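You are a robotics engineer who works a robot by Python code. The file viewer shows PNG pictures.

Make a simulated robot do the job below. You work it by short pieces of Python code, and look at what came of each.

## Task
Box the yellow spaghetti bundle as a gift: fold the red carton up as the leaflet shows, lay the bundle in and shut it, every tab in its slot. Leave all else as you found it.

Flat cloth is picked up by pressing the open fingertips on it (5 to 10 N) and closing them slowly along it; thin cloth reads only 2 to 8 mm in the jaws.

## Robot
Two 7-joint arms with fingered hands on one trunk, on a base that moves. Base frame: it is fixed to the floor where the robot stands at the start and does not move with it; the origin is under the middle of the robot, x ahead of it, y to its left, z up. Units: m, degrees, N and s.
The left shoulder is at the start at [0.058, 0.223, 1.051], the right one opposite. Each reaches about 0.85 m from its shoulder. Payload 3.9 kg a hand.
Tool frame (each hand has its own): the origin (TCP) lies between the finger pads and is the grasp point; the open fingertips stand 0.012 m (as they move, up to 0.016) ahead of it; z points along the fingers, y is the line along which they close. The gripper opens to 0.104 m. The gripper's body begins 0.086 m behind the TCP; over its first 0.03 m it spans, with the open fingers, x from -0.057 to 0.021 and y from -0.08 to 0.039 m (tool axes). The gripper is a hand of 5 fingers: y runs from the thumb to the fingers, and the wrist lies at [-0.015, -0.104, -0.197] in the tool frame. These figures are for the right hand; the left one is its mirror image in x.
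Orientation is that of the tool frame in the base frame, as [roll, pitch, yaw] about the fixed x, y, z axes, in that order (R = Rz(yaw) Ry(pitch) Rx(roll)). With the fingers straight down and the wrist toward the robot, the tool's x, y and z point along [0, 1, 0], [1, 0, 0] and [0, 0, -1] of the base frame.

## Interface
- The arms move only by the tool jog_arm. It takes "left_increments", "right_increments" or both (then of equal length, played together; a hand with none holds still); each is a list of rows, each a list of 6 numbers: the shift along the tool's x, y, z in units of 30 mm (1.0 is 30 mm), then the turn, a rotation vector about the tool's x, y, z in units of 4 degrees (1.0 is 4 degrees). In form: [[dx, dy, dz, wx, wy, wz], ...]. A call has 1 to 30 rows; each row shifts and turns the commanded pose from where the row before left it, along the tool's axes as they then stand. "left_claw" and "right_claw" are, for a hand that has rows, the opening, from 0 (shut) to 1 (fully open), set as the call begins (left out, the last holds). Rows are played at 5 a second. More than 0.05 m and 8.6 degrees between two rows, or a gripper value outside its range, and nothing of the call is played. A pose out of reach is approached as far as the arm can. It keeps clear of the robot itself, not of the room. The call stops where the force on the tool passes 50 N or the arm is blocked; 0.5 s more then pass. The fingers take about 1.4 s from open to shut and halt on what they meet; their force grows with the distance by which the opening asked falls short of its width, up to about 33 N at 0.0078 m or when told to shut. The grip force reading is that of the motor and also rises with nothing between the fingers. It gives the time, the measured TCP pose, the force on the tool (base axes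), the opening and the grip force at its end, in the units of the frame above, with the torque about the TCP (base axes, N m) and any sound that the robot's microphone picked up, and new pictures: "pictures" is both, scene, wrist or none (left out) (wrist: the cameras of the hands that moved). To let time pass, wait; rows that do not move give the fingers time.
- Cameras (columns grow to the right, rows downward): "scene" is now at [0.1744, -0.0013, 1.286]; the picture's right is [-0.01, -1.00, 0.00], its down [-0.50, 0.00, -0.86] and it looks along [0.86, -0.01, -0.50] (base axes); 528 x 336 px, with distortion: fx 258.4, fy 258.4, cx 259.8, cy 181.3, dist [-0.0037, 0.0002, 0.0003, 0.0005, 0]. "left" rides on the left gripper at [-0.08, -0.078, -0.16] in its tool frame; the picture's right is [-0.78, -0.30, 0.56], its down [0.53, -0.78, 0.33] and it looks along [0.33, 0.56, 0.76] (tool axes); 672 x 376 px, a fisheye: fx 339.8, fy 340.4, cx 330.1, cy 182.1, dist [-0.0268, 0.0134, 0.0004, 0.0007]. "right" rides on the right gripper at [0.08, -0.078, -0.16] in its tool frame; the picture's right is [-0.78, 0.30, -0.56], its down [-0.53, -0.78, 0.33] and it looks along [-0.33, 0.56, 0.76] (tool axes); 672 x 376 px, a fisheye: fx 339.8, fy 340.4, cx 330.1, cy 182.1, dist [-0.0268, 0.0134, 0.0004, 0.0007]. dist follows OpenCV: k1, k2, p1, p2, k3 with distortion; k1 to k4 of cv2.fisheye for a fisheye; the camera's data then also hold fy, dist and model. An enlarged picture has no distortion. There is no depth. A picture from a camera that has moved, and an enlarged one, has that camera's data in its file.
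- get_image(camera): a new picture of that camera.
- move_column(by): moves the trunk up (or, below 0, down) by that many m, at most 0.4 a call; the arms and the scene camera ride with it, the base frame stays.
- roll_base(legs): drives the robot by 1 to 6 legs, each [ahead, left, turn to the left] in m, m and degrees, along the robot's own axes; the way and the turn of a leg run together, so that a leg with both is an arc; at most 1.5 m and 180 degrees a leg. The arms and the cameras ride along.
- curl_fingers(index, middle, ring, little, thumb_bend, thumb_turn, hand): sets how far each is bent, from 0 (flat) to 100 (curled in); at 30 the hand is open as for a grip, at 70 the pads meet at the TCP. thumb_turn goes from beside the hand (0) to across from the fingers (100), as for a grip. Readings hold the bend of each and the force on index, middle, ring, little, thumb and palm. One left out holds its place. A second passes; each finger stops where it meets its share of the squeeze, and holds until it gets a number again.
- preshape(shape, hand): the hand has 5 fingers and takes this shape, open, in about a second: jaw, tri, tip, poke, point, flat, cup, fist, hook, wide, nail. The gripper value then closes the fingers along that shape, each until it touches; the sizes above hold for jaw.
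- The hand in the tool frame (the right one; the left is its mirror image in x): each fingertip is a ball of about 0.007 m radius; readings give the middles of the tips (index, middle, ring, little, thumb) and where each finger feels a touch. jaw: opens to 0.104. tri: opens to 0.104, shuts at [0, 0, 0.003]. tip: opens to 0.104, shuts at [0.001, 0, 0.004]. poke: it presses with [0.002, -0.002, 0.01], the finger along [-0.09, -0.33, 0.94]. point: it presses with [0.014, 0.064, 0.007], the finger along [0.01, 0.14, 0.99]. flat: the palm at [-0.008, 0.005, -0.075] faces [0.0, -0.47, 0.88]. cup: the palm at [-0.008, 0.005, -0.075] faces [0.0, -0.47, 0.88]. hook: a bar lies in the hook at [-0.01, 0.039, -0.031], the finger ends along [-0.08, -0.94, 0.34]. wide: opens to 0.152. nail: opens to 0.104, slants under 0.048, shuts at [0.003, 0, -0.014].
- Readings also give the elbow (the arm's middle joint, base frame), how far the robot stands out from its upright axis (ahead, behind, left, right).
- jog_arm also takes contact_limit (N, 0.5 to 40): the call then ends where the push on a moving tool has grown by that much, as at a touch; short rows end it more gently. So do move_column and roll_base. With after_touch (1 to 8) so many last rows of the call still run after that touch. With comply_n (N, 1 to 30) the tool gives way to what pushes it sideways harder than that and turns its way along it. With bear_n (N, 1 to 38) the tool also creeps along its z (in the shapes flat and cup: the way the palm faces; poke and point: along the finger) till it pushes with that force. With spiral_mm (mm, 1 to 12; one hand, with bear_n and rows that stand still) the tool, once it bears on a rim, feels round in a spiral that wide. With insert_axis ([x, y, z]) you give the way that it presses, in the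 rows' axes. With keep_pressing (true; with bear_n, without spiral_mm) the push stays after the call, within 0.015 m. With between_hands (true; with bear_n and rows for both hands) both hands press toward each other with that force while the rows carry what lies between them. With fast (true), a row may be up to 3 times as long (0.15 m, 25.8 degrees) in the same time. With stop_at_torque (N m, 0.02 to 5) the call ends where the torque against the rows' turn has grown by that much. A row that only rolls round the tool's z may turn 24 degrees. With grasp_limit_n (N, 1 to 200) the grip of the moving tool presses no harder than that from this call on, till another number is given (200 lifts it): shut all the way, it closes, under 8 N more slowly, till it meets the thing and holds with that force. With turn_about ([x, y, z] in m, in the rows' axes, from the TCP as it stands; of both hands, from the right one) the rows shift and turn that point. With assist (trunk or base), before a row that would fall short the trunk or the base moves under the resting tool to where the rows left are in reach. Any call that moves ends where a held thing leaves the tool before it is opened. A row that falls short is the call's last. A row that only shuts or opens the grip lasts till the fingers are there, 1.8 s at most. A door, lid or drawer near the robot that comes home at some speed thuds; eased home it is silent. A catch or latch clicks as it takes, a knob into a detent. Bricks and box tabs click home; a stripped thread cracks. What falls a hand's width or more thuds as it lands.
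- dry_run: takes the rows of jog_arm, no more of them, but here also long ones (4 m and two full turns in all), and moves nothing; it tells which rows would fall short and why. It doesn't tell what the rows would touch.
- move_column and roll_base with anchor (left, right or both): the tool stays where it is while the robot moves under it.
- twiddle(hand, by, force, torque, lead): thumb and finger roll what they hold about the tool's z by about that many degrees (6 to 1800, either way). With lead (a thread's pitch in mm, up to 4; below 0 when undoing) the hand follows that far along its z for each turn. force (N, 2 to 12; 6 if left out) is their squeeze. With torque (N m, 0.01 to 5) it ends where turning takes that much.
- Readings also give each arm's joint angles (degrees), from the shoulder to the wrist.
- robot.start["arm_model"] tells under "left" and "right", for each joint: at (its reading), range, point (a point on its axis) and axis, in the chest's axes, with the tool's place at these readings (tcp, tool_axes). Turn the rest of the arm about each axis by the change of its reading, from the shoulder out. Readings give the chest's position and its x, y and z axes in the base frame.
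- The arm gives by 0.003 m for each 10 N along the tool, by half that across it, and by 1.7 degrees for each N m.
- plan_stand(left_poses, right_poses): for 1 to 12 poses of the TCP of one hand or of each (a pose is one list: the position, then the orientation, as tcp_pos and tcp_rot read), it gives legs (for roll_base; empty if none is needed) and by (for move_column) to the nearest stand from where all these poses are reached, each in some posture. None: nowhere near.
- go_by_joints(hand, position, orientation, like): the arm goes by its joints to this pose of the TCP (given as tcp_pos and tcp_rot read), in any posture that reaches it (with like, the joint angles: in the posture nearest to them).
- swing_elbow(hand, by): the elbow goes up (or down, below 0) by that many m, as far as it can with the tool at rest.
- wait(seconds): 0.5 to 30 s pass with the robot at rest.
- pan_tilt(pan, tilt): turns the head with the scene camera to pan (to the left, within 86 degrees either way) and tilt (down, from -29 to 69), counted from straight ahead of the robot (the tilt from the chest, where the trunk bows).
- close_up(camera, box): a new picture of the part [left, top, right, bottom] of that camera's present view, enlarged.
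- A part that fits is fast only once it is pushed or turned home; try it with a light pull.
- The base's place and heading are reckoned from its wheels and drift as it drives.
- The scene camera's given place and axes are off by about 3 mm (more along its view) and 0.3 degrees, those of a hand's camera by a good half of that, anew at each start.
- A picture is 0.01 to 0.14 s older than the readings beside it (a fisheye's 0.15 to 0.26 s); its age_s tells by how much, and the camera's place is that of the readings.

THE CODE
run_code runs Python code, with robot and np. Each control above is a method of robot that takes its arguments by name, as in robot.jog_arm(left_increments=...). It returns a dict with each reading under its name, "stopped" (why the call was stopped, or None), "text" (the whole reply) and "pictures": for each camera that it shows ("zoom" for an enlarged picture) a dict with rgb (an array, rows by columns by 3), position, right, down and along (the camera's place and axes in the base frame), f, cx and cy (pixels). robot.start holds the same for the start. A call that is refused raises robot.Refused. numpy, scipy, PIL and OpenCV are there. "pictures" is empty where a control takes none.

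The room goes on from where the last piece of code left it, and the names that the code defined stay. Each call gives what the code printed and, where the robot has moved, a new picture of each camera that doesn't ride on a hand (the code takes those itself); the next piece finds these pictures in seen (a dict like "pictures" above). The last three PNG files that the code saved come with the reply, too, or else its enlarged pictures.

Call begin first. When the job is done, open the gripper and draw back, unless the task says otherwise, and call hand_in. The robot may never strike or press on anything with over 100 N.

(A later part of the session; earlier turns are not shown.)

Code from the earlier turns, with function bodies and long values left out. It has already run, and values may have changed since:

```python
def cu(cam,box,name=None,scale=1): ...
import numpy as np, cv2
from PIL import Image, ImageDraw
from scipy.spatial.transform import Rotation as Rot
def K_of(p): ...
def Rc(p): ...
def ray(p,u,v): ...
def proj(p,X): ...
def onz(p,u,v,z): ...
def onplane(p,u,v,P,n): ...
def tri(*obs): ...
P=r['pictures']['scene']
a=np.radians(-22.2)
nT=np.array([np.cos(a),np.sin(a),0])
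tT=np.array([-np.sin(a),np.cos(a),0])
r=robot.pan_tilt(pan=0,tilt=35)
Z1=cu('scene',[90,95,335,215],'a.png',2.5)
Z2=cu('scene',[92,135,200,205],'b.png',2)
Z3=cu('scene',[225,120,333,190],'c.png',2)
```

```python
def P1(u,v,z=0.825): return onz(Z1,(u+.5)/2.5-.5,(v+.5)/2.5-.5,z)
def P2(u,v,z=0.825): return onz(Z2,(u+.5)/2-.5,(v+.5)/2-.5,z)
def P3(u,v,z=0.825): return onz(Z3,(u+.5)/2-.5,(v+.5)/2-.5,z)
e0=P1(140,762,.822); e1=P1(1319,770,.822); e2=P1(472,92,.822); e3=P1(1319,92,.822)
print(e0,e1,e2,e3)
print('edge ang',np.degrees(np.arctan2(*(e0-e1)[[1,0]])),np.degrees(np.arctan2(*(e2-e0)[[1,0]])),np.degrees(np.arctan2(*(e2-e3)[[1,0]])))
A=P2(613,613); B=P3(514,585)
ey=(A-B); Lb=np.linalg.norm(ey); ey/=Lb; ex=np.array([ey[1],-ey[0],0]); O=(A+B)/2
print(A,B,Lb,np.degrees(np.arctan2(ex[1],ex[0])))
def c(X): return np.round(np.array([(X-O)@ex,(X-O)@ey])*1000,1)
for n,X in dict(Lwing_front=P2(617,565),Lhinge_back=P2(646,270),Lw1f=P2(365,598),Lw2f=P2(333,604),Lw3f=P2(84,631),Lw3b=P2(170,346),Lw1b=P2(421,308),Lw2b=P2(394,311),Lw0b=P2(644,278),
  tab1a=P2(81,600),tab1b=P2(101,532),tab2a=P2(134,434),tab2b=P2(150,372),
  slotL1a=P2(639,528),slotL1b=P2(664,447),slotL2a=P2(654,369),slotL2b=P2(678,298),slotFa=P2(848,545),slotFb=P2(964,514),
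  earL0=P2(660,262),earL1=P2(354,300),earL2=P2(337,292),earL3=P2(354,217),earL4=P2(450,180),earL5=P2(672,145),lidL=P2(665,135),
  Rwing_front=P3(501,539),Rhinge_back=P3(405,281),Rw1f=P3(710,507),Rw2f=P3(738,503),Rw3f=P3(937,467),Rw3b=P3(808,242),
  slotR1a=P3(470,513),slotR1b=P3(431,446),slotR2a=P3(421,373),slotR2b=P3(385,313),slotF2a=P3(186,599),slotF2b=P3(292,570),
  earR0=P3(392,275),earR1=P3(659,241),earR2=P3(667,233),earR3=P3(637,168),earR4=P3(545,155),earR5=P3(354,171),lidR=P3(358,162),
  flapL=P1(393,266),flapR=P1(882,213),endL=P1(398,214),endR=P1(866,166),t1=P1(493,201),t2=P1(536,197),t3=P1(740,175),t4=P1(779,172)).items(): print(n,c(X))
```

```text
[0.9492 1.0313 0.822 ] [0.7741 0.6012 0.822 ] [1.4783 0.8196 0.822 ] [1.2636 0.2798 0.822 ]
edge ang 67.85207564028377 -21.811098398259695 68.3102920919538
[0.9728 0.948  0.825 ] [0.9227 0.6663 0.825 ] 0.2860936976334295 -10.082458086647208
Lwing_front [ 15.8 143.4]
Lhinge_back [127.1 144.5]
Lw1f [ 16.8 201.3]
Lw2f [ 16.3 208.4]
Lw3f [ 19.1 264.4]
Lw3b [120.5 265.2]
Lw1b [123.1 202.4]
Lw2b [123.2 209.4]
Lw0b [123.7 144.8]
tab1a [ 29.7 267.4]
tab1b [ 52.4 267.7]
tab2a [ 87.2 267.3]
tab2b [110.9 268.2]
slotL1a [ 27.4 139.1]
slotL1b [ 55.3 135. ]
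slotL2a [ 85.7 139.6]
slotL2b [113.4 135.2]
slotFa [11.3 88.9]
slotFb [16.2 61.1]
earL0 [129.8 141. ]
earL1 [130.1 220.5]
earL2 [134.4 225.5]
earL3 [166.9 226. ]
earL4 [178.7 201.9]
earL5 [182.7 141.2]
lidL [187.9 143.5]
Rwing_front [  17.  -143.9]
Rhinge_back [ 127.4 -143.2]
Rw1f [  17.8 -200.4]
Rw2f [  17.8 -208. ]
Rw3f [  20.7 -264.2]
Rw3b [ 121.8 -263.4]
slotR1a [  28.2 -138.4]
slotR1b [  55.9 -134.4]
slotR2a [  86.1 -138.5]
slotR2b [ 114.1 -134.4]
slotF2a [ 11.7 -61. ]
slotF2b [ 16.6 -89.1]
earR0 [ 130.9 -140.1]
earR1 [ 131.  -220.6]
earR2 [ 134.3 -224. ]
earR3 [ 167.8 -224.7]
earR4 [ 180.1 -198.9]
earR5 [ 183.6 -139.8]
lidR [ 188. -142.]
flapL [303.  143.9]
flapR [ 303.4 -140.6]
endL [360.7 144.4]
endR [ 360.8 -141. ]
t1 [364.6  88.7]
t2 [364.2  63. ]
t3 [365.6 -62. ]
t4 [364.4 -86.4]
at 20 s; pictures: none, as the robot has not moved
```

```python
src2 = r'''
import time
class W: pass
def setW(o,deg):
    W.o=np.array(o,float); W.R=Rot.from_euler('z',deg,degrees=True).as_matrix(); W.deg=deg
def toW(X): return (np.array(X,float)-W.o)@W.R
def frW(x): return np.array(x,float)@W.R.T+W.o
def Rx(a): return Rot.from_euler('x',a,degrees=True).as_matrix()
def Ry(a): return Rot.from_euler('y',a,degrees=True).as_matrix()
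def Rz(a): return Rot.from_euler('z',a,degrees=True).as_matrix()
RD=np.array([[0,1,0],[1,0,0],[0,0,-1.]])   # fingers down, wrist toward robot
ST={}; CMD={}
def upd(r):
    ST.update({k:v for k,v in r.items() if k!='pictures'}); return r
def meas(h):
    return toW(ST[h+'_tcp_pos']), W.R.T@Rot.from_euler('xyz',ST[h+'_tcp_rot'],degrees=True).as_matrix()
def sync(h=None):
    for k in ([h] if h else ['left','right']): CMD[k]=meas(k)
def tips(h):
    p,R=meas(h); return p+np.array(ST[h+'_fingertips'])@R.T
def FW(h): return np.array(ST[h+'_force'])@W.R
def angd(R0,R1): return np.degrees(np.linalg.norm(Rot.from_matrix(R0.T@R1).as_rotvec()))
def interp(a,b,sm=0.02,sd=5,about=None,n=None):
    (p0,R0),(p1,R1)=a,b; p0=np.array(p0,float); p1=np.array(p1,float)
    rv=Rot.from_matrix(R0.T@R1).as_rotvec(); q=np.zeros(3) if about is None else np.array(about)
    if n is None: n=max(1,int(np.ceil(max(np.linalg.norm(p1-p0)/sm,np.degrees(np.linalg.norm(rv))/sd)-1e-6)))
    out=[]
    for i in range(1,n+1):
        s=i/n; R=R0@Rot.from_rotvec(rv*s).as_matrix(); c=(p0+R0@q)*(1-s)+(p1+R1@q)*s; out.append((c-R@q,R))
    return out
def mkrows(a,poses):
    rows=[]; p0,R0=a
    for p,R in poses:
        rows.append([float(x) for x in np.r_[R0.T@(np.array(p)-p0)/0.03,np.degrees(Rot.from_matrix(R0.T@R).as_rotvec())/4]]); p0,R0=np.array(p),R
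    return rows
def show(h,extra=''):
    p,R=meas(h); e=(p-CMD[h][0])*1000 if h in CMD else np.zeros(3)
    print(f"{h[0].upper()} p={np.round(p*1000,1)} err={np.round(e,1)}/{angd(R,CMD[h][1]):.1f} F={np.round(FW(h),1)} ff={ST[h+'_finger forces']} gap={ST[h+'_finger_gap']*1000:.1f} q={[round(x) for x in ST[h+'_joint angles']]} {extra}")
STD=None
def extras(r):
    out=[]
    for l in r['text'].split('\n'):
        k=l.split(':')[0]
        if k in STD or not l.strip(): continue
        out.append(l)
    return ' | '.join(out)
def play(L=None,R=None,quiet=False,**kw):
    P={h:list(v) for h,v in (('left',L),('right',R)) if v is not None}
    n=max(len(v) for v in P.values())
    for h in P: P[h]=P[h]+[P[h][-1]]*(n-len(P[h]))
    i=0; r=None
    while i<n:
        a=dict(kw)
        for h in P: a[h+'_increments']=mkrows(CMD[h],P[h][i:i+30])
        r=upd(robot.jog_arm(**a)); ex=extras(r)
        for h in P:
            CMD[h]=(np.array(P[h][min(i+30,n)-1][0],float),P[h][min(i+30,n)-1][1])
        if r['stopped']:
            print('STOPPED:',r['stopped'])
            for h in P: sync(h)
            break
        if ex and i+30<n: print(ex)
        i+=30
    if not quiet or ex:
        for h in P: show(h,ex)
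    return r
def path(h,*wps,sm=0.02,sd=5,about=None,start=None):
    a=start or CMD[h]; out=[]
    for w in wps:
        w=(np.array(w[0],float),a[1] if w[1] is None else w[1]); out+=interp(a,w,sm,sd,about); a=w
    return out
def go(h,*wps,sm=0.02,sd=5,about=None,**kw):
    P=path(h,*wps,sm=sm,sd=sd,about=about)
    return play(**{h[0].upper():P},**kw)
def rel(h,d,**kw): return go(h,(CMD[h][0]+np.array(d,float),None),**kw)
def dry(h,poses,start=None):
    if len(poses)>30:
        idx=np.unique(np.round(np.linspace(0,len(poses)-1,30)).astype(int)); poses=[poses[i] for i in idx]
    r=robot.dry_run(**{h+'_increments':mkrows(start or CMD[h],poses)}); return r['text']
def at(tip,R,q): return (np.array(tip,float)-R@np.array(q,float),R)
def snap(cam,name=None,scale=1):
    p=robot.get_image(camera=cam)['pictures'][cam]
    if name:
        im=Image.fromarray(p['rgb'])
        if scale!=1: im=im.resize((int(im.width*scale),int(im.height*scale)),Image.LANCZOS)
        im.save(name)
    return p
def zoomW(cam,c,half,name=None,scale=2,p=None):
    p=p or snap(cam); u,v=proj(p,frW(c))[0]; H,Wd=p['rgb'].shape[:2]; hv=half*H/Wd
    u=min(max(u,half),Wd-half); v=min(max(v,hv),H-hv)
    return cu(cam,[int(round(x)) for x in (u-half,v-hv,u+half,v+hv)],name,scale)
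'''
open('mot.py','w').write(src2); exec(src2)
STD=set(l.split(':')[0] for l in robot.start['text'].split('\n'))
setW([e0[0],e0[1],0.822],-21.9)
r=upd(robot.move_column(by=0.15)); sync(); print(r['text']); show('left'); show('right')
print(toW([ST['robot x, y, heading'][0],ST['robot x, y, heading'][1],0]))
```

```text
t: 22.2
left_tcp_pos: [0.956, 0.9363, 1.1944]
left_tcp_rot: [-179.7, -0.1, 68.4]
left_force: [0.0, 0.0, -1.1]
left_torque: [-0.03, -0.03, 0.02]
left_finger_gap: 0.1036
left_gripper_force: 0.1
left_shape: jaw
left_bend: [30.0, 30.0, 30.0, 30.0, 30.0, 97.0]
left_finger forces: [0.0, 0.0, 0.0, 0.0, 0.1, 0.0]
left_fingertips: [[-0.0057, 0.0575, 0.0034], [0.0112, 0.0593, 0.0044], [0.0277, 0.0606, -0.0004], [0.0435, 0.0568, -0.019], [0.0006, -0.0593, 0.0025]]
left_joint angles: [78.9, 30.8, -33.5, 94.1, 47.8, -112.4, 33.5]
left_elbow: [0.7904, 1.1755, 1.1623]
right_tcp_pos: [0.726, 0.5807, 1.0979]
right_tcp_rot: [180.0, 0.1, 68.3]
right_force: [-0.9, -0.2, 0.4]
right_torque: [-0.03, -0.01, -0.03]
right_finger_gap: 0.1038
right_gripper_force: 0.1
right_shape: jaw
right_bend: [30.0, 30.0, 30.0, 30.0, 30.0, 97.0]
right_finger forces: [0.0, 0.1, 0.0, 0.0, 0.0, 0.0]
right_fingertips: [[0.0058, 0.0587, 0.0033], [-0.011, 0.059, 0.0035], [-0.0286, 0.0592, -0.0001], [-0.0441, 0.0583, -0.0189], [-0.0003, -0.0588, 0.0025]]
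right_joint angles: [81.2, 50.2, -60.3, 120.5, -118.8, 96.2, -119.2]
right_elbow: [0.4174, 0.4132, 1.1809]
trunk travel left (down, up): [-0.325, 0.066]
robot x, y, heading: [0.3736, 0.9307, -21.5]
stands out: [0.617, 0.352, 0.46, 0.538]
chest position: [0.3505, 0.9391, 1.2086]
chest axes: [[0.9288, -0.3701, -0.0199], [0.3701, 0.929, 0.0002], [0.0184, -0.0076, 0.9998]]
head pan, tilt: [0.1, 35.0]
L p=[ 41.8 -85.6 372.4] err=[0. 0. 0.]/0.0 F=[ 0.   0.  -1.1] ff=[0.0, 0.0, 0.0, 0.0, 0.1, 0.0] gap=103.6 q=[79, 31, -34, 94, 48, -112, 34] 
R p=[ -39.  -501.4  275.9] err=[0. 0. 0.]/0.0 F=[-0.8 -0.5  0.4] ff=[0.0, 0.1, 0.0, 0.0, 0.0, 0.0] gap=103.8 q=[81, 50, -60, 120, -119, 96, -119] 
[-0.4965 -0.3081 -0.822 ]
at 22 s; pictures: scene
```

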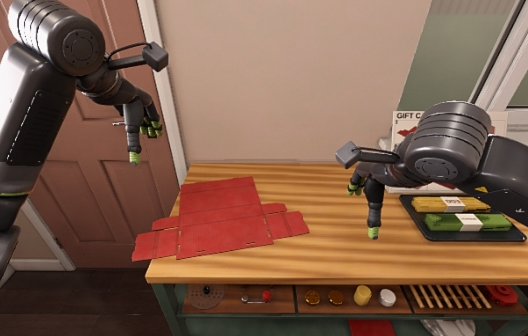

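```python
FT={}
for b in [0,15,30,45,60,70,85,100]:
    r=upd(robot.curl_fingers(index=b,middle=b,ring=b,little=b,thumb_bend=0,thumb_turn=0,hand='right'))
    FT[b]=np.array(r['right_fingertips']); print(b,r['right_bend'],(FT[b]*1000).round(1).tolist())
r=upd(robot.curl_fingers(index=0,middle=0,ring=0,little=0,hand='right'))
TH={}
for tt in [50,100]:
  for tb in [0,30,50,70,100]:
    r=upd(robot.curl_fingers(thumb_bend=tb,thumb_turn=tt,hand='right')); TH[(tb,tt)]=np.array(r['right_fingertips'][4]); print(tb,tt,r['right_bend'],TH[(tb,tt)]*1000)
for s in ['poke','point','nail','tip','tri','hook','wide','jaw']:
    r=upd(robot.preshape(shape=s,hand='right')); print(s,r['right_bend'],(np.array(r['right_fingertips'])*1000).round(1).tolist())
```

```text
0 [6.0, 0.0, 1.0, 0.0, 4.0, 31.0] [[10.2, 88.6, -15.0], [-10.8, 108.3, -20.8], [-33.4, 97.6, -23.9], [-54.1, 77.2, -37.9], [90.2, -65.2, -50.3]]
15 [15.0, 15.0, 15.0, 14.0, 8.0, 2.0] [[9.4, 78.8, -8.3], [-10.6, 84.0, -3.5], [-30.4, 80.2, -9.2], [-48.6, 67.1, -26.6], [108.6, -42.9, -89.2]]
30 [30.0, 30.0, 30.0, 30.0, 0.0, 6.0] [[5.8, 58.6, 3.4], [-10.7, 59.6, 4.3], [-28.2, 60.1, 0.2], [-44.4, 55.4, -19.4], [107.2, -45.3, -89.3]]
45 [43.0, 45.0, 45.0, 44.0, 0.0, 6.0] [[6.5, 40.8, 5.6], [-11.0, 40.6, 3.5], [-28.1, 40.0, 0.3], [-43.5, 42.4, -13.2], [107.2, -45.3, -89.3]]
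60 [60.0, 59.0, 60.0, 46.0, 0.0, 6.0] [[6.5, 20.8, 3.8], [-10.2, 19.7, 4.6], [-28.7, 20.1, 1.3], [-47.0, 38.7, -11.1], [107.2, -45.3, -89.3]]
70 [70.0, 70.0, 70.0, 57.0, 0.0, 6.0] [[6.6, 6.4, 4.5], [-11.8, 6.2, 4.0], [-27.3, 7.0, 0.0], [-41.5, 22.3, -9.2], [107.2, -45.3, -89.3]]
85 [78.0, 83.0, 83.0, 64.0, 0.0, 6.0] [[4.0, -10.3, -10.2], [-8.7, -12.6, -22.1], [-24.1, -15.9, -26.3], [-41.6, 12.5, -9.0], [107.2, -45.3, -89.3]]
100 [89.0, 97.0, 97.0, 76.0, 0.0, 6.0] [[3.6, -18.3, -35.2], [-9.3, -12.3, -53.2], [-25.1, -15.0, -58.1], [-39.1, -6.7, -15.4], [107.6, -46.3, -90.0]]
0 50 [7.0, 21.0, 24.0, 16.0, 0.0, 50.0] [ 71.9 -72.8 -32.1]
30 50 [1.0, 3.0, 2.0, 0.0, 30.0, 50.0] [ 71.1 -56.  -21.3]
50 50 [1.0, 0.0, 0.0, 0.0, 32.0, 57.0] [ 69.9 -45.7 -17.9]
70 50 [1.0, 0.0, 0.0, 0.0, 32.0, 47.0] [ 64.3 -21.2 -11.2]
100 50 [1.0, 0.0, 0.0, 0.0, 100.0, 26.0] [ 33.7  37.  -39.5]
0 100 [1.0, 0.0, 0.0, 0.0, 2.0, 51.0] [ 64.5 -74.6 -26.1]
30 100 [1.0, 0.0, 0.0, 0.0, 32.0, 100.0] [  0.9 -60.4   0.5]
50 100 [1.0, 0.0, 0.0, 0.0, 32.0, 100.0] [ -1.6 -47.2   4.6]
70 100 [1.0, 0.0, 0.0, 0.0, 22.0, 100.0] [ -1.7 -13.9   5. ]
100 100 [1.0, 0.0, 0.0, 0.0, 80.0, 82.0] [ 5.8 18.5 -6.1]
poke [68.0, 89.0, 92.0, 92.0, 100.0, 95.0] [[1.9, 4.6, 4.0], [-8.3, -3.1, -41.3], [-24.8, -6.8, -48.7], [-39.6, -8.1, -55.4], [9.6, -0.8, -37.8]]
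point [26.0, 97.0, 98.0, 96.0, 100.0, 59.0] [[14.2, 61.4, 0.9], [-9.1, -8.2, -52.0], [-25.0, -9.6, -60.1], [-36.6, -11.1, -61.3], [19.0, 33.1, -26.7]]
nail [32.0, 93.0, 95.0, 96.0, 35.0, 96.0] [[0.7, 54.0, 4.5], [-8.6, -3.5, -48.3], [-24.9, -7.2, -56.6], [-35.3, -8.4, -61.9], [1.5, -56.3, 2.4]]
tip [33.0, 93.0, 95.0, 96.0, 34.0, 97.0] [[-0.3, 53.8, 4.5], [-8.5, -4.1, -46.3], [-24.8, -7.5, -55.6], [-35.8, -8.4, -61.1], [1.1, -58.8, 2.4]]
tri [31.0, 35.0, 95.0, 96.0, 34.0, 97.0] [[8.8, 58.9, 2.5], [-9.2, 51.9, 3.9], [-24.8, -7.5, -55.6], [-35.8, -8.4, -61.1], [0.4, -59.7, 2.9]]
hook [58.0, 51.0, 55.0, 62.0, 76.0, 14.0] [[8.5, 33.7, -16.2], [-10.7, 37.5, -9.7], [-27.7, 33.1, -14.3], [-48.2, 25.1, -28.8], [47.9, 49.7, -43.1]]
wide [16.0, 17.0, 18.0, 4.0, 0.0, 78.0] [[6.0, 79.8, -12.6], [-11.5, 81.1, -12.2], [-26.8, 76.6, -12.8], [-46.2, 75.0, -34.9], [7.6, -78.1, -9.4]]
jaw [30.0, 29.0, 26.0, 24.0, 34.0, 100.0] [[5.5, 59.4, 2.9], [-10.0, 60.7, 3.1], [-27.0, 65.0, -1.7], [-43.8, 62.2, -21.5], [2.0, -60.4, 0.6]]
at 57 s; pictures: scene
```

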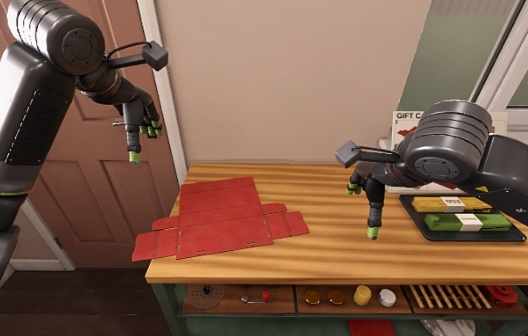

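```python
src3=r'''
from scipy.optimize import least_squares
AM=robot.start['arm_model']
def rotax(a,th):
    a=np.array(a,float); a=a/np.linalg.norm(a); K=np.array([[0,-a[2],a[1]],[a[2],0,-a[0]],[-a[1],a[0],0]]); return np.eye(3)+np.sin(th)*K+(1-np.cos(th))*K@K
def chestW():
    return toW(ST['chest position']), W.R.T@np.array(ST['chest axes']).T
def fk(h,q,ch=None,full=False):
    m=AM[h]; c,Rc_=ch or chestW(); R=np.eye(3); t=np.zeros(3); pts=[]; axs=[]
    for i in range(7):
        P=np.array(m['point'][i]); pts.append(c+Rc_@(R@P+t)); axs.append(Rc_@R@np.array(m['axis'][i]))
        Ri=rotax(m['axis'][i],np.radians(q[i]-m['at'][i])); t=t+R@(P-Ri@P); R=R@Ri
    p=c+Rc_@(R@np.array(m['tcp'])+t); Rt=Rc_@R@np.array(m['tool_axes']).T
    return (p,Rt,np.array(pts),np.array(axs)) if full else (p,Rt)
def ik(h,p,R,q0,ch=None,it=60,wc=0.0):
    m=AM[h]; lo,hi=np.array(m['range']).T; q=np.clip(np.array(q0,float),lo,hi)
    for k in range(it):
        pp,RR,pts,axs=fk(h,q,ch,True)
        e=np.r_[p-pp,0.25*Rot.from_matrix(R@RR.T).as_rotvec()]
        if np.linalg.norm(e)<2e-4 and (wc==0 or k>25): break
        J=np.vstack([np.cross(axs,pp-pts).T,0.25*axs.T])
        Ji=J.T@np.linalg.inv(J@J.T+1e-4*np.eye(6)); dq=Ji@e
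        if wc and k<=22:
            g=-((q-(lo+hi)/2)/((hi-lo)/2))**5; dq+=wc*(np.eye(7)-Ji@J)@g
        dq*=min(1,0.35/(np.abs(dq).max()+1e-9)); q=np.clip(q+np.degrees(dq),lo,hi)
    return q,np.linalg.norm(e),np.min(np.minimum(q-lo,hi-q)),pts
def iksols(h,p,R,ch=None,n=14,seed=0):
    rng=np.random.default_rng(seed); lo,hi=np.array(AM[h]['range']).T; out=[]
    for k in range(n):
        q0=ST[h+'_joint angles'] if k==0 else lo+(hi-lo)*(0.15+0.7*rng.random(7))
        q,e,mg,pts=ik(h,np.array(p,float),R,q0,ch,wc=0.5)
        if e<2e-3 and not any(np.abs(q-o[0]).max()<25 for o in out): out.append((q,mg,pts))
    return out
'''
open('kin.py','w').write(src3); exec(src3)
upd(robot.wait(seconds=0.5))
for h in ['left','right']:
    p,R,pts,ax=fk(h,ST[h+'_joint angles'],full=True); pm,Rm=meas(h); print(h,(p-pm)*1000,angd(R,Rm)); print(pts); print('in tool',(pts[4:]-p)@R, ax[6]@R)
Rs=Rz(90)@RD
print(dry('right',path('right',([-0.0,-0.33,0.30],Rs))))
```

```text
left [-3.4455 -0.1022 -0.117 ] 0.12159259251978106
[[-0.4842 -0.1551  0.3862]
 [-0.4844 -0.0856  0.3862]
 [-0.4019 -0.0349  0.3687]
 [-0.2007  0.0735  0.3429]
 [-0.1454  0.0339  0.4146]
 [-0.0652 -0.0706  0.5725]
 [-0.0323 -0.0705  0.5284]]
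in tool [[ 0.1198 -0.1835 -0.039 ]
 [ 0.015  -0.1044 -0.1973]
 [ 0.015  -0.0713 -0.1533]] [-0.     -0.6018 -0.7986]
right [-2.717  -0.3571  0.9143] 0.13149194007648074
[[-0.4832 -0.4622  0.3862]
 [-0.483  -0.5317  0.3862]
 [-0.4206 -0.6069  0.3756]
 [-0.2603 -0.7712  0.3587]
 [-0.2117 -0.6944  0.3975]
 [-0.1476 -0.5155  0.4759]
 [-0.1143 -0.5154  0.432 ]]
in tool [[-0.1936 -0.1695 -0.119 ]
 [-0.015  -0.1045 -0.1972]
 [-0.015  -0.0713 -0.1533]] [-0.0001  0.6018  0.7985]
right hand would fall short: row 12, 13, 14, 15, 16, 17, 18 (row 12: joint 7 at its end (1 is at the shoulder); short by 0.011 m and 5.0 degrees; another posture of the arm reaches the last pose; with assist the robot looks for a place from which the rows are in reach)
right fingertips at the last pose, as now bent (base frame): [[0.842, 0.784, 1.121], [0.858, 0.777, 1.12], [0.873, 0.772, 1.124], [0.887, 0.764, 1.143], [0.804, 0.672, 1.122]]
at 58 s; pictures: scene
```

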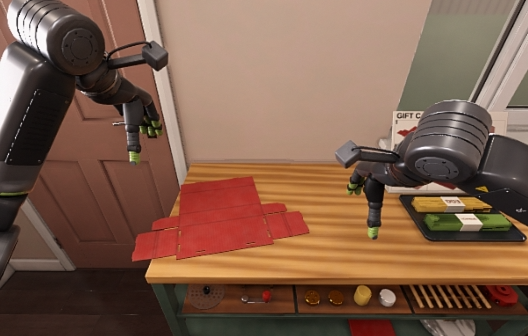

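```python
for R_ in [RD,Rz(45)@RD,Rz(90)@RD]:
    for q,mg,pts in iksols('right',[0.02,-0.38,0.28],R_,n=30): print(q.round(0),round(mg),pts[3])
    print()
```

```text
[ 111.   29.  -99.  101. -108.   76. -104.] 39 [-0.2038 -0.6734  0.4847]
[100.  30. -85. 101.  64. -86.  72.] 29 [-0.1916 -0.675   0.4335]
[  75.   21.  -52.  101.   43. -107.   56.] 8 [-0.179  -0.6316  0.3133]

[  99.   37.  -85.   95.  -92.   63. -164.] 8 [-0.2115 -0.7115  0.4274]
[ 95.  36. -80.  95.  85. -67.  16.] 48 [-0.2082 -0.7095  0.4099]
[  59.    3.  -15.   95. -142.  112.  172.] 0 [-0.1959 -0.5439  0.2278]
[ 74.  27. -48.  95.  67. -88.  11.] 27 [-0.1941 -0.6679  0.311 ]
[-57. 147.  62.  95. 108. -42.  12.] 0 [-0.2356 -0.6945  0.5275]

[ 108.   30. -102.   74.  -46.   67.  127.] 45 [-0.1996 -0.676   0.4674]
[ 82.  25. -55.  74.  98. -90. -42.] 25 [-0.1808 -0.6539  0.3486]
[ 93.  30. -77.  74. -66.  78. 135.] 37 [-0.1884 -0.6753  0.403 ]
at 58 s; pictures: none, as the robot has not moved
```

```python
def gj(h,p,R,like=None):
    kw=dict(hand=h,position=[float(x) for x in frW(p)],orientation=[float(x) for x in Rot.from_matrix(W.R@R).as_euler('xyz',degrees=True)])
    if like is not None: kw['like']=[float(x) for x in like]
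    r=upd(robot.go_by_joints(**kw)); CMD[h]=(np.array(p,float),R)
    if r['stopped']: print('STOPPED',r['stopped']); sync(h)
    show(h,extras(r)); return r
def shape(h,s,w=0):
    r=upd(robot.preshape(shape=s,hand=h))
    if w: upd(robot.wait(seconds=w))
    return r
gj('right',[-0.03,-0.36,0.27],Rz(90)@RD,like=[85,28,-60,80,98,-85,-40])
p=snap('scene')
shape('right','point',1); print(ST['right_bend'],ST['right_fingertips'])
zoomW('scene',[-0.03,-0.40,0.33],120,'a.png',1.6)
shape('right','nail',1); print(ST['right_bend'],ST['right_fingertips'])
zoomW('scene',[-0.03,-0.40,0.33],120,'b.png',1.6)
shape('right','jaw',1); print(ST['right_bend'],ST['right_fingertips'])
zoomW('scene',[-0.03,-0.40,0.33],120,'c.png',1.6);
```

```text
R p=[ -29.5 -359.5  269.9] err=[ 0.5  0.5 -0.1]/0.4 F=[ 0.6 -0.6 -0.5] ff=[0.0, 0.1, 0.1, 0.0, 0.1, 0.1] gap=97.6 q=[75, 27, -51, 90, 94, -89, -31] 
[28.0, 100.0, 100.0, 100.0, 98.0, 87.0] [[0.0142, 0.063, -0.0005], [-0.009, -0.0072, -0.058], [-0.0252, -0.0091, -0.0626], [-0.0372, -0.0099, -0.0665], [0.0184, 0.0309, -0.027]]
[30.0, 93.0, 95.0, 96.0, 30.0, 97.0] [[0.0003, 0.0593, 0.0024], [-0.0092, -0.0043, -0.0471], [-0.0239, -0.0073, -0.0565], [-0.0362, -0.0079, -0.0621], [0.0012, -0.0596, 0.0022]]
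[31.0, 30.0, 30.0, 32.0, 33.0, 97.0] [[0.0052, 0.0576, 0.0028], [-0.011, 0.059, 0.0039], [-0.0284, 0.0589, 0.0006], [-0.0437, 0.0547, -0.0188], [0.0012, -0.0596, 0.0022]]
at 73 s; pictures: scene, a.png, b.png, c.png
```

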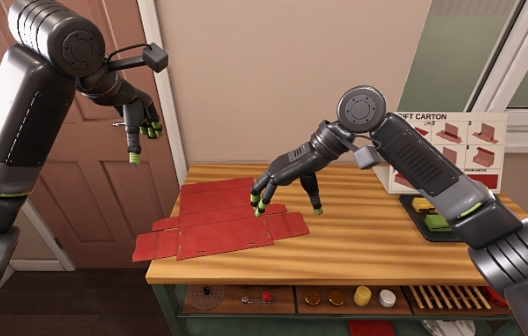

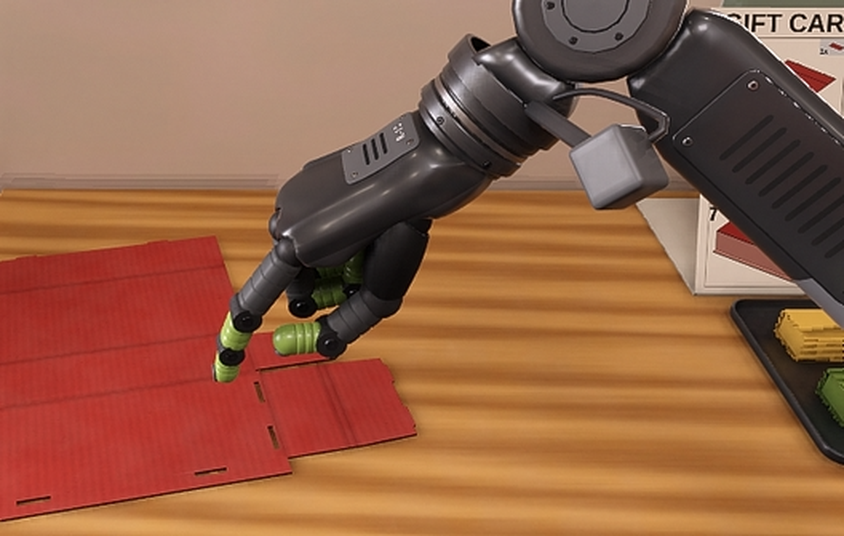

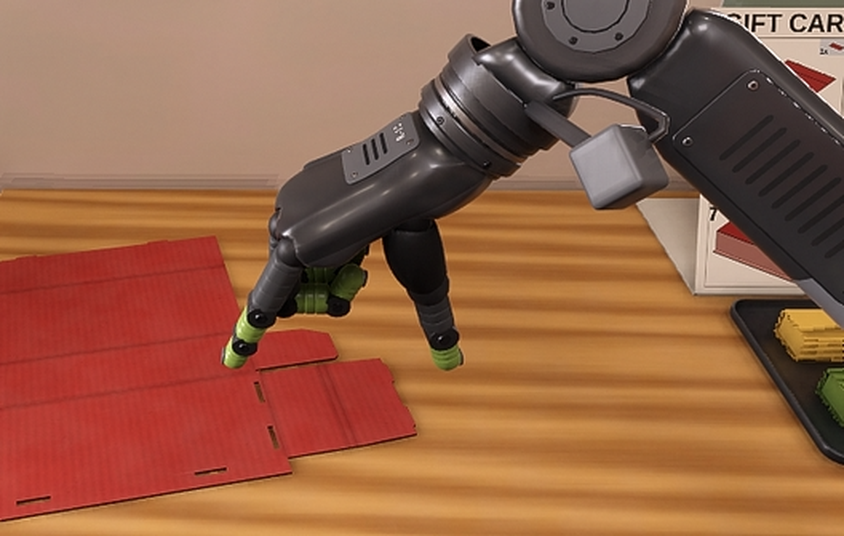

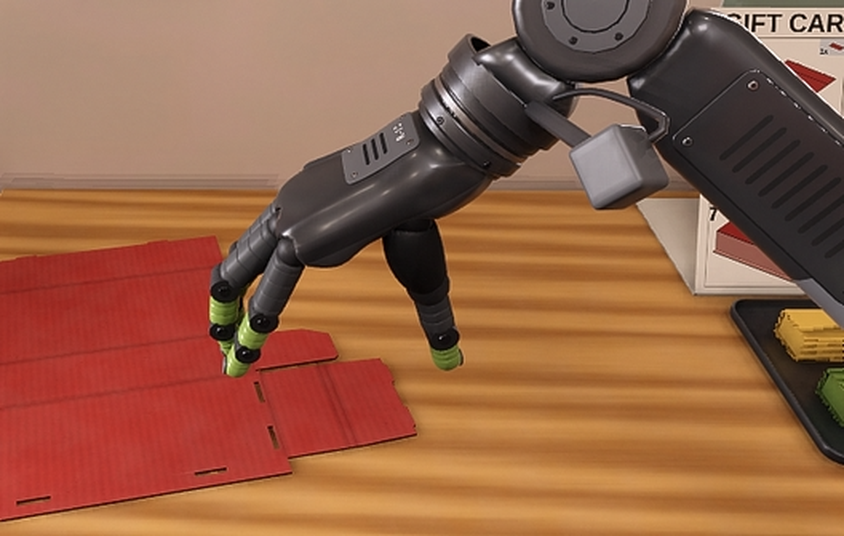

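```python
def curl(h,w=1.5,**k):
    upd(robot.curl_fingers(hand=h,**k))
    if w: upd(robot.wait(seconds=w))
    print(h,ST[h+'_bend'],(np.array(ST[h+'_fingertips'])*1000).round(1).tolist())
shape('right','point',1)
curl('right',index=0)
zoomW('scene',[-0.03,-0.40,0.33],120,'a.png',1.6)
curl('right',thumb_bend=30,thumb_turn=0)
zoomW('scene',[-0.03,-0.40,0.33],120,'b.png',1.6)
shape('right','flat',1.5); print(ST['right_bend'],ST['right_fingertips'])
zoomW('scene',[-0.03,-0.40,0.33],120,'c.png',1.6);
```

```text
right [0.0, 100.0, 100.0, 100.0, 98.0, 87.0] [[12.1, 96.1, -25.1], [-9.3, -7.1, -56.9], [-25.1, -10.1, -61.8], [-37.5, -9.7, -66.5], [16.4, 30.3, -27.3]]
right [0.0, 100.0, 100.0, 100.0, 34.0, 1.0] [[12.1, 96.1, -25.1], [-9.3, -7.1, -56.9], [-25.1, -10.1, -61.8], [-37.5, -9.7, -66.5], [107.7, -27.9, -77.9]]
[0.0, 0.0, 0.0, 3.0, 70.0, 0.0] [[0.0121, 0.0961, -0.0251], [-0.011, 0.1062, -0.0194], [-0.0334, 0.0979, -0.0245], [-0.0536, 0.0725, -0.0328], [0.0403, 0.0571, -0.0471]]
at 83 s; pictures: scene, a.png, b.png, c.png
```

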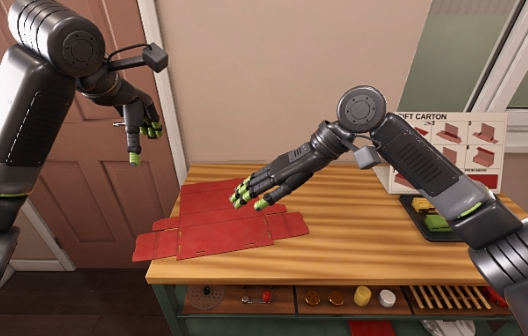

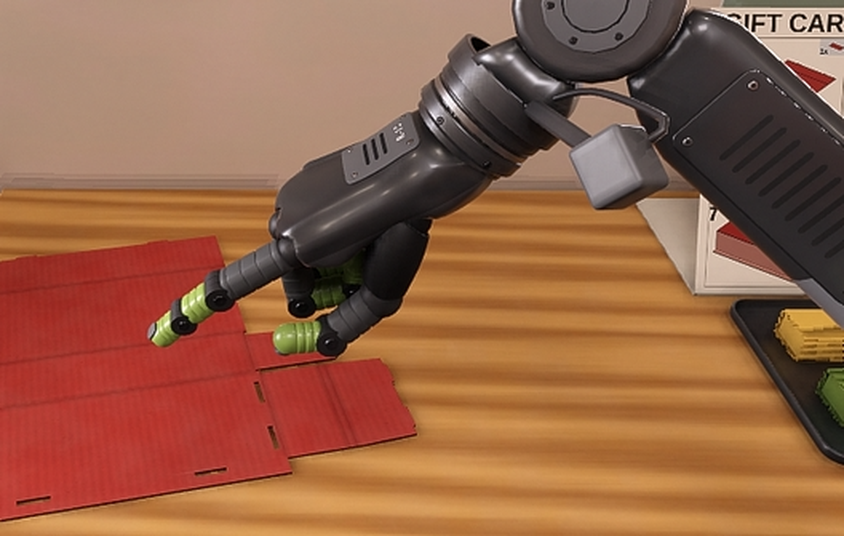

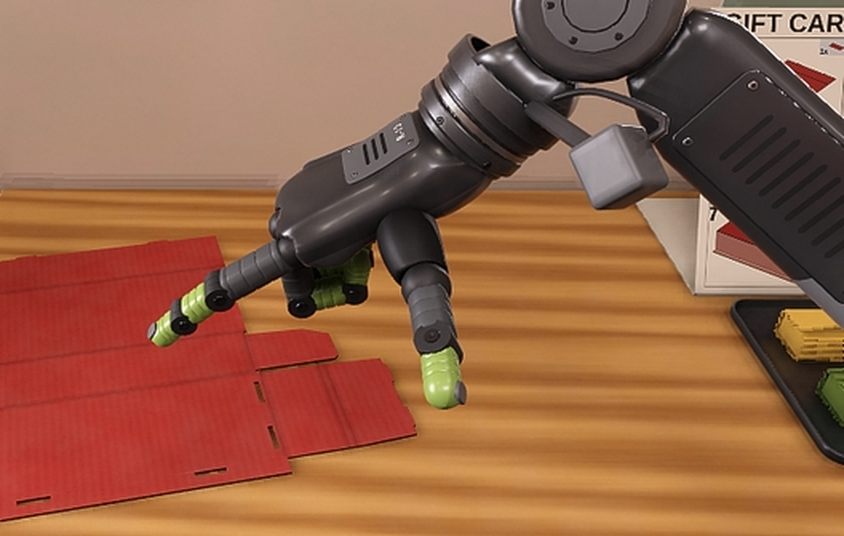

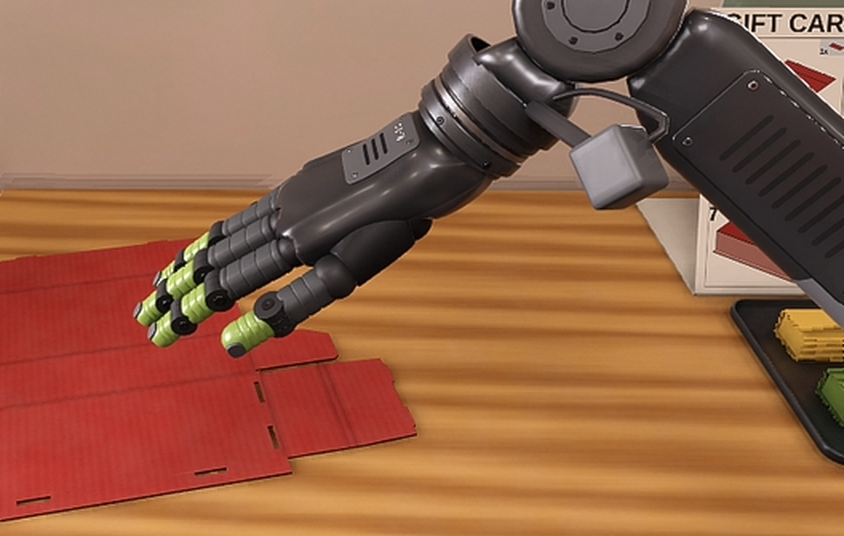

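```python
z=zoomW('scene',[-0.03,-0.40,0.33],120)
p,R=meas('right')
def intool(u,v,x): 
    X=onplane(z,(u+.5)/1.6-.5,(v+.5)/1.6-.5,frW(p+R@[x,0,0]),W.R@R[:,0]); return ((toW(X)-p)@R*1000).round(0)
print('tip',intool(162,333,.012),'dip',intool(184,323,.019),'pip',intool(217,299,.018),'mcp',intool(286,251,.012))
print('jaw: tip',intool(236,365,.006),'dip',intool(247,352,.013),'pip',intool(261,321,.013))
print('thumb ip (jaw)',intool(445,338,.008),'base',intool(412,245,.0))
print('fist pip',intool(303,307,-.005),'tucked thumb ip',intool(330,346,.025),'cam',intool(620,168,.085), intool(570,150,.085),intool(668,182,.085))
print(proj(z,frW(tips('right')))*1.6)
```

```text
tip [ 12.  96. -25.] dip [ 19.  83. -38.] pip [ 18.  66. -54.] mcp [ 12.  31. -80.]
jaw: tip [ 6. 57.  4.] dip [ 13.  51. -12.] pip [ 13.  43. -35.]
thumb ip (jaw) [  8. -57. -18.] base [  0. -34. -74.]
fist pip [ -5.  20. -29.] tucked thumb ip [ 25.   8. -28.] cam [  85.  -89. -172.] [  85.  -68. -179.] [  85. -108. -165.]
[[161.8364 333.1999]
 [147.3892 313.3548]
 [164.5779 281.2906]
 [209.447  248.7792]
 [233.8631 337.6173]]
at 83 s; pictures: 091_zoom.png
```

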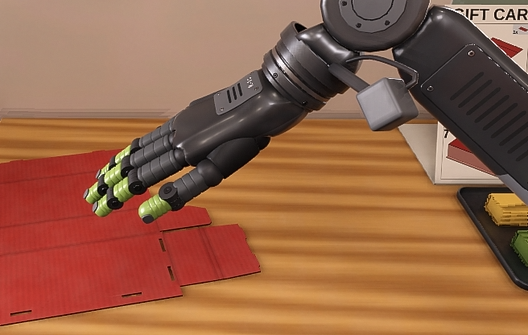

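```python
src4=r'''
def HR(yaw,pitch=0,roll=0):
    # roll is about the straight finger
    f=np.array([0,np.sin(np.radians(48)),np.cos(np.radians(48))])
    return Rz(yaw)@Ry(-pitch)@RD@rotax(f,np.radians(roll))
def mir(h,q): q=np.array(q,float); return q*[-1,1,1] if h=='left' else q
STICK=np.array([0.0121,0.0961,-0.0251])
C=dict(x=0.082,y=-0.2086,yaw=11.8,wall=0,lid=0,flap=0,eL=0,eR=0,oL=0,aL=0,bL=0,oR=0,aR=0,bR=0)
D=dict(xb=127.3,hw=60.5,wl=115.3,hf=57.5,yb=144.0,ye=140.5,ho=57.0,ws=7.4,hi=56.0,zh=1.5)
def Tm(R=np.eye(3),t=(0,0,0)): T=np.eye(4); T[:3,:3]=R; T[:3,3]=t; return T
def frames(c=None):
    c=c or C; F={}
    B=Tm(Rz(c['yaw'])@Ry(c.get('pitch',0))@Rx(c.get('roll',0)),(c['x']*1000,c['y']*1000,D['zh']+c.get('z',0)*1000)); F['base']=B
    F['wall']=B@Tm(Ry(-c['wall']),(D['xb'],0,0)); F['lid']=F['wall']@Tm(Ry(-c['lid']),(D['hw'],0,0)); F['flap']=F['lid']@Tm(Ry(-c['flap']),(D['wl'],0,0))
    for s,g in (('L',1),('R',-1)):
        M=Tm(np.diag([1,g,1.]))
        F['e'+s]=F['wall']@M@Tm(Rx(c['e'+s]),(0,D['ye'],0))
        F['o'+s]=B@M@Tm(Rx(c['o'+s]),(0,D['yb'],0)); F['a'+s]=F['o'+s]@Tm(Rx(c['a'+s]),(0,D['ho'],0)); F['b'+s]=F['a'+s]@Tm(Rx(c['b'+s]),(0,D['ws'],0))
    return F
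def rect(x0,x1,y0,y1): return [(x0,y0),(x1,y0),(x1,y1),(x0,y1)]
def polys():
    P={'base':rect(0,D['xb'],-143.2,143.2),'wall':rect(0,D['hw'],-140.5,140.5),'lid':rect(0,D['wl'],-142.7,142.7),
     'flap':[(0,-142.7),(D['hf'],-142.7),(D['hf'],-87.5),(D['hf']+3.5,-87),(D['hf']+3.5,-63),(D['hf'],-62.5),(D['hf'],62.5),(D['hf']+3.5,63),(D['hf']+3.5,87),(D['hf'],87.5),(D['hf'],142.7),(0,142.7)]}
    for s in 'LR':
        P['e'+s]=[(3,0),(3,80),(7,84.7),(40,84.7),(52,60),(56,0)]
        P['o'+s]=rect(16.7,123.4,0,D['ho']); P['a'+s]=rect(16.9,123.2,0,D['ws'])
        hi=D['hi']; P['b'+s]=[(17.5,0),(19.7,hi),(29,hi),(29.7,hi+3.2),(53,hi+3.2),(53.5,hi),(86.7,hi),(87.2,hi+3.2),(111,hi+3.2),(111.5,hi),(121.2,hi),(123,0)]
    return P
SLOTS=[rect(x0,x1,g*134.6,g*139) for g in(1,-1) for x0,x1 in((27.8,55.6),(85.9,113.8))]+[rect(11.5,16.4,g*61,g*89) for g in (1,-1)]
def cp(panel,x,y,z=0,c=None): return (frames(c)[panel]@np.array([x,y,z,1.]))[:3]/1000
def CR(c=None): return Rz((c or C)['yaw'])
def cw(x,y,z,c=None):
    c=c or C; return np.array([c['x'],c['y'],0])+Rz(c['yaw'])@np.array([x,y,z])/1000
def wc(p,c=None):
    c=c or C; return (np.array(p)-[c['x'],c['y'],0])@Rz(c['yaw'])*1000
def overlay(p,name,scale=2,c=None,face=1.5,extra=None):
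    im=Image.fromarray(p['rgb']); im=im.resize((int(im.width*scale),int(im.height*scale)),Image.LANCZOS); d=ImageDraw.Draw(im); F=frames(c)
    def dr(k,pl,col):
        pts=[]
        for i in range(len(pl)):
            a,b=np.array(pl[i]),np.array(pl[(i+1)%len(pl)])
            pts+=[(F[k]@np.r_[a+(b-a)*s,face,1])[:3]/1000 for s in np.linspace(0,1,6)]
        uv=(proj(p,frW(np.array(pts)))+.5)*scale-.5; d.line([tuple(x) for x in uv],fill=col,width=1)
    for k,pl in polys().items(): dr(k,pl,(0,255,255))
    for s in SLOTS: dr('base',s,(255,255,0))
    for X in (extra if extra is not None else []):
        u,v=(proj(p,frW(X))[0]+.5)*scale-.5; d.ellipse([u-3,v-3,u+3,v+3],outline=(0,0,255))
    im.save(name)
def fit(obs,keys,c=None,apply=True):
    c=dict(c or C)
    def res(v):
        cc=dict(c); cc.update(zip(keys,v)); F=frames(cc); out=[]
        for p,s,k,xyz,(u,vv) in obs:
            X=(F[k]@np.r_[xyz,1.])[:3]/1000; out+=list((proj(p,frW(X))[0]+.5)*s-.5-[u,vv])
        return out
    r=least_squares(res,[c[k] for k in keys],x_scale=[0.001 if k in 'xyz' else 1 for k in keys])
    print({k:round(float(v),4 if k in 'xyz' else 1) for k,v in zip(keys,r.x)},'res',np.round(r.fun,1))
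    if apply: C.update({k:float(v) for k,v in zip(keys,r.x)})
    return r
def vchest(x,y,hd,z=0.386):
    s=(0.386-z)/0.152; pit=1.1+8.6*s; fwd=-0.025+0.044*s
    return np.array([x,y,z])+Rz(hd)@[fwd,0,0], Rz(hd)@Ry(pit)
def track(h,poses,ch=None,q0=None):
    q=np.array(q0 if q0 is not None else ST[h+'_joint angles']); out=[]
    for p,R in poses:
        q,e,mg,pts=ik(h,np.array(p),R,q,ch,wc=0.4); out.append((q.round(0),round(e*1000,1),round(mg),pts[3].round(2)))
    return out
'''
open('cart.py','w').write(src4); exec(src4)
z=zoomW('scene',cw(150,0,0),110); overlay(z,'a.png')
ct=dict(C,x=0.01,y=-0.123,yaw=0)
for stand in [(-0.40,-0.05,0,0.3),(-0.38,0.02,-20,0.3),(-0.38,0.02,-20,0.386),(-0.36,0.08,-30,0.3)]:
    print(stand); ch=vchest(*stand)
    poses=[at(cp('wall',150,135,-9,dict(ct,wall=a)),HR(yw,42),mir('left',STICK)) for a,yw in[(0,-75),(45,-85),(90,-90),(125,-90)]]
    for o in track('left',poses,ch): print('  L',o)
    for o in track('right',[(cw(75,0,14,ct),HR(y_,p_)) for y_,p_ in[(0,0),(45,0),(90,0)]],ch): print('  R',o)
```

```text
(-0.4, -0.05, 0, 0.3)
  L (array([  58.,   11.,  -19.,   22.,  105.,  -75., -105.]), np.float64(58.2), 20, array([-0.07,  0.21,  0.16]))
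  L (array([ 67.,  12., -17.,  22., 100., -88., -97.]), np.float64(24.4), 20, array([-0.05,  0.22,  0.21]))
  L (array([ 53.,  23., -22.,  60., 110., -87., -78.]), np.float64(0.0), 28, array([-0.13,  0.29,  0.1 ]))
  L (array([ 35.,  30., -18.,  85., 112., -81., -72.]), np.float64(0.0), 34, array([-0.2 ,  0.33,  0.06]))
  R (array([ 73.,  32., -80., 114.,  35., -88.,  78.]), np.float64(0.0), 27, array([-0.1 , -0.43,  0.19]))
  R (array([ 73.,  41., -77., 109.,  59., -59.,  24.]), np.float64(0.0), 35, array([-0.12, -0.47,  0.2 ]))
  R (array([ 71.,  35., -69.,  90.,  95., -67., -43.]), np.float64(0.0), 48, array([-0.11, -0.45,  0.19]))
(-0.38, 0.02, -20, 0.3)
  L (array([ 40.,  24.,   1.,  42., 101., -72., -98.]), np.float64(0.0), 40, array([-0.05,  0.28,  0.06]))
  L (array([ 40.,  29.,  -1.,  61., 102., -80., -80.]), np.float64(0.0), 35, array([-0.05,  0.31,  0.07]))
  L (array([ 25.,  36.,   2.,  91., 108., -77., -65.]), np.float64(0.0), 38, array([-0.1 ,  0.36,  0.05]))
  L (array([  7.,  35.,   8., 109., 107., -71., -63.]), np.float64(0.0), 35, array([-0.18,  0.39,  0.03]))
  R (array([ 72.,  20., -79., 105.,  37., -80.,  62.]), np.float64(0.0), 35, array([-0.18, -0.39,  0.18]))
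  R (array([ 74.,  26., -76.,  96.,  69., -59.,   3.]), np.float64(0.0), 48, array([-0.2 , -0.42,  0.19]))
  R (array([ 75.,  16., -71.,  74.,  99., -76., -60.]), np.float64(0.0), 39, array([-0.16, -0.38,  0.19]))
(-0.38, 0.02, -20, 0.386)
  L (array([  41.,   21.,   -7.,   22.,  111.,  -70., -114.]), np.float64(43.3), 20, array([-0.02,  0.24,  0.2 ]))
  L (array([  46.,   23.,   -0.,   29.,   97.,  -83., -103.]), np.float64(0.0), 27, array([-0.04,  0.27,  0.19]))
  L (array([ 22.,  29.,  -1.,  74., 105., -79., -80.]), np.float64(0.0), 36, array([-0.12,  0.33,  0.13]))
  L (array([  4.,  29.,   3.,  93., 105., -73., -79.]), np.float64(0.0), 42, array([-0.2 ,  0.36,  0.1 ]))
  R (array([ 52.,  17., -72.,  93.,  25., -72.,  51.]), np.float64(0.0), 40, array([-0.23, -0.35,  0.19]))
  R (array([ 59.,  21., -74.,  83.,  65., -53.,  -9.]), np.float64(0.0), 44, array([-0.23, -0.38,  0.22]))
  R (array([ 63.,  10., -69.,  57.,  94., -74., -73.]), np.float64(0.0), 33, array([-0.18, -0.33,  0.24]))
(-0.36, 0.08, -30, 0.3)
  L (array([ 23.,  27.,   7.,  64., 102., -62., -88.]), np.float64(0.0), 50, array([-0.05,  0.33,  0.02]))
  L (array([ 25.,  32.,   9.,  79., 101., -72., -72.]), np.float64(0.0), 43, array([-0.03,  0.35,  0.04]))
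  L (array([ 11.,  35.,  13., 104., 103., -70., -59.]), np.float64(0.0), 40, array([-0.08,  0.4 ,  0.03]))
  L (array([ -5.,  31.,  16., 120., 101., -65., -58.]), np.float64(0.0), 24, array([-0.16,  0.42,  0.02]))
  R (array([ 72.,  19., -77., 102.,  40., -75.,  50.]), np.float64(0.0), 40, array([-0.23, -0.35,  0.17]))
  R (array([ 74.,  21., -75.,  90.,  76., -60., -12.]), np.float64(0.0), 44, array([-0.24, -0.36,  0.18]))
  R (array([ 77.,  10., -73.,  65., 102., -81., -70.]), np.float64(0.0), 33, array([-0.19, -0.32,  0.2 ]))
at 83 s; pictures: a.png
```

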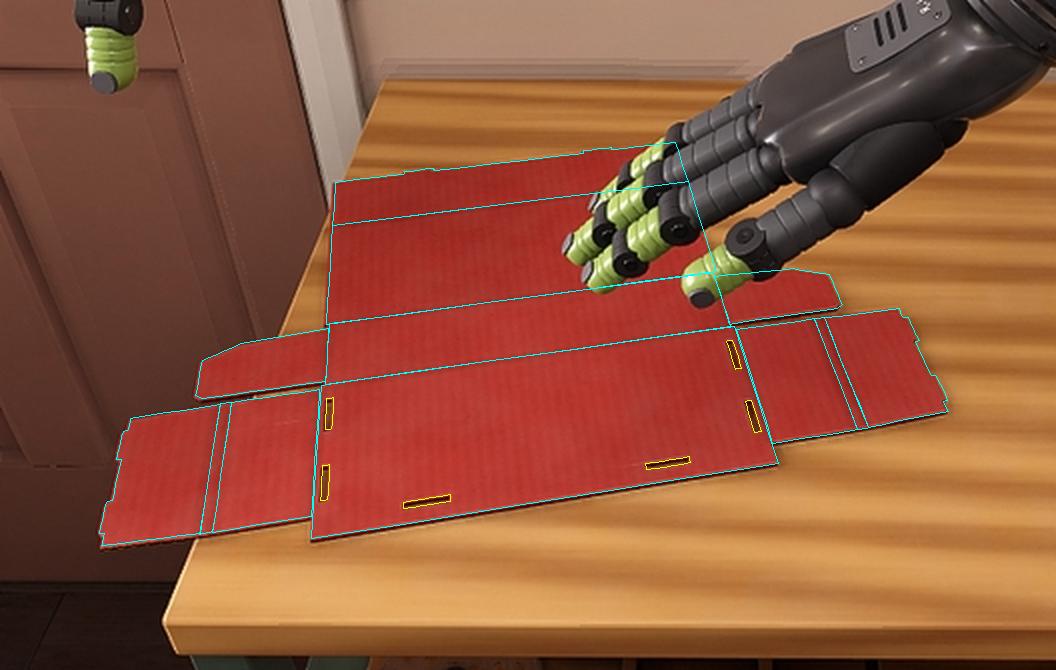

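```python
def base():
    x,y,hd=ST['robot x, y, heading']; p=toW([x,y,0]); return p[0],p[1],hd-W.deg
def drive(x,y,hd):
    bx,by,bh=base(); d=Rz(bh).T@[x-bx,y-by,0]
    legs=[[float(d[0]),float(d[1]),0.]]
    if abs(hd-bh)>0.3: legs.append([0.,0.,float(hd-bh)])
    r=upd(robot.roll_base(legs=legs)); sync(); print('base',np.round(base(),3),r['stopped'],extras(r),ST['stands out']); return r
shape('right','jaw')
drive(-0.39,0.02,-20)
r=upd(robot.move_column(by=-0.09)); sync(); print(chestW(),r['stopped'])
r=upd(robot.pan_tilt(pan=0,tilt=42)); show('left'); show('right')
```

```text
base [ -0.391   0.019 -19.8  ] None  [0.616, 0.351, 0.462, 0.435]
(array([-0.3972,  0.0209,  0.3   ]), array([[ 0.9371,  0.3392,  0.0826],
       [-0.338 ,  0.9407, -0.0293],
       [-0.0877, -0.0004,  0.9962]])) None
L p=[189.7  43.3 285.2] err=[ 1.4 -1.6 -1. ]/0.2 F=[-0.5 -0.  -0.3] ff=[0.1, 0.1, 0.1, 0.1, 0.1, 0.0] gap=103.6 q=[82, 32, -32, 99, 49, -115, 36] 
R p=[  28.3 -188.6  179.2] err=[ 0.9 -0.5 -1.9]/0.2 F=[-0.2 -0.6 -0.4] ff=[0.1, 0.0, 0.1, 0.0, 0.0, 0.1] gap=101.1 q=[73, 24, -41, 94, 88, -97, -27]
at 90 s; pictures: scene
```

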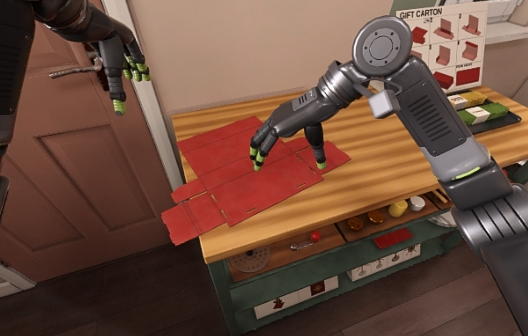

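```python
z=zoomW('scene',cw(120,0,0),115); overlay(z,'a.png',extra=[[0,0,0],[0.2,0,0],[0.4,0,0],[0,-0.2,0],[0,-0.4,0]]); Za=z
```

```text
at 90 s; pictures: a.png
```

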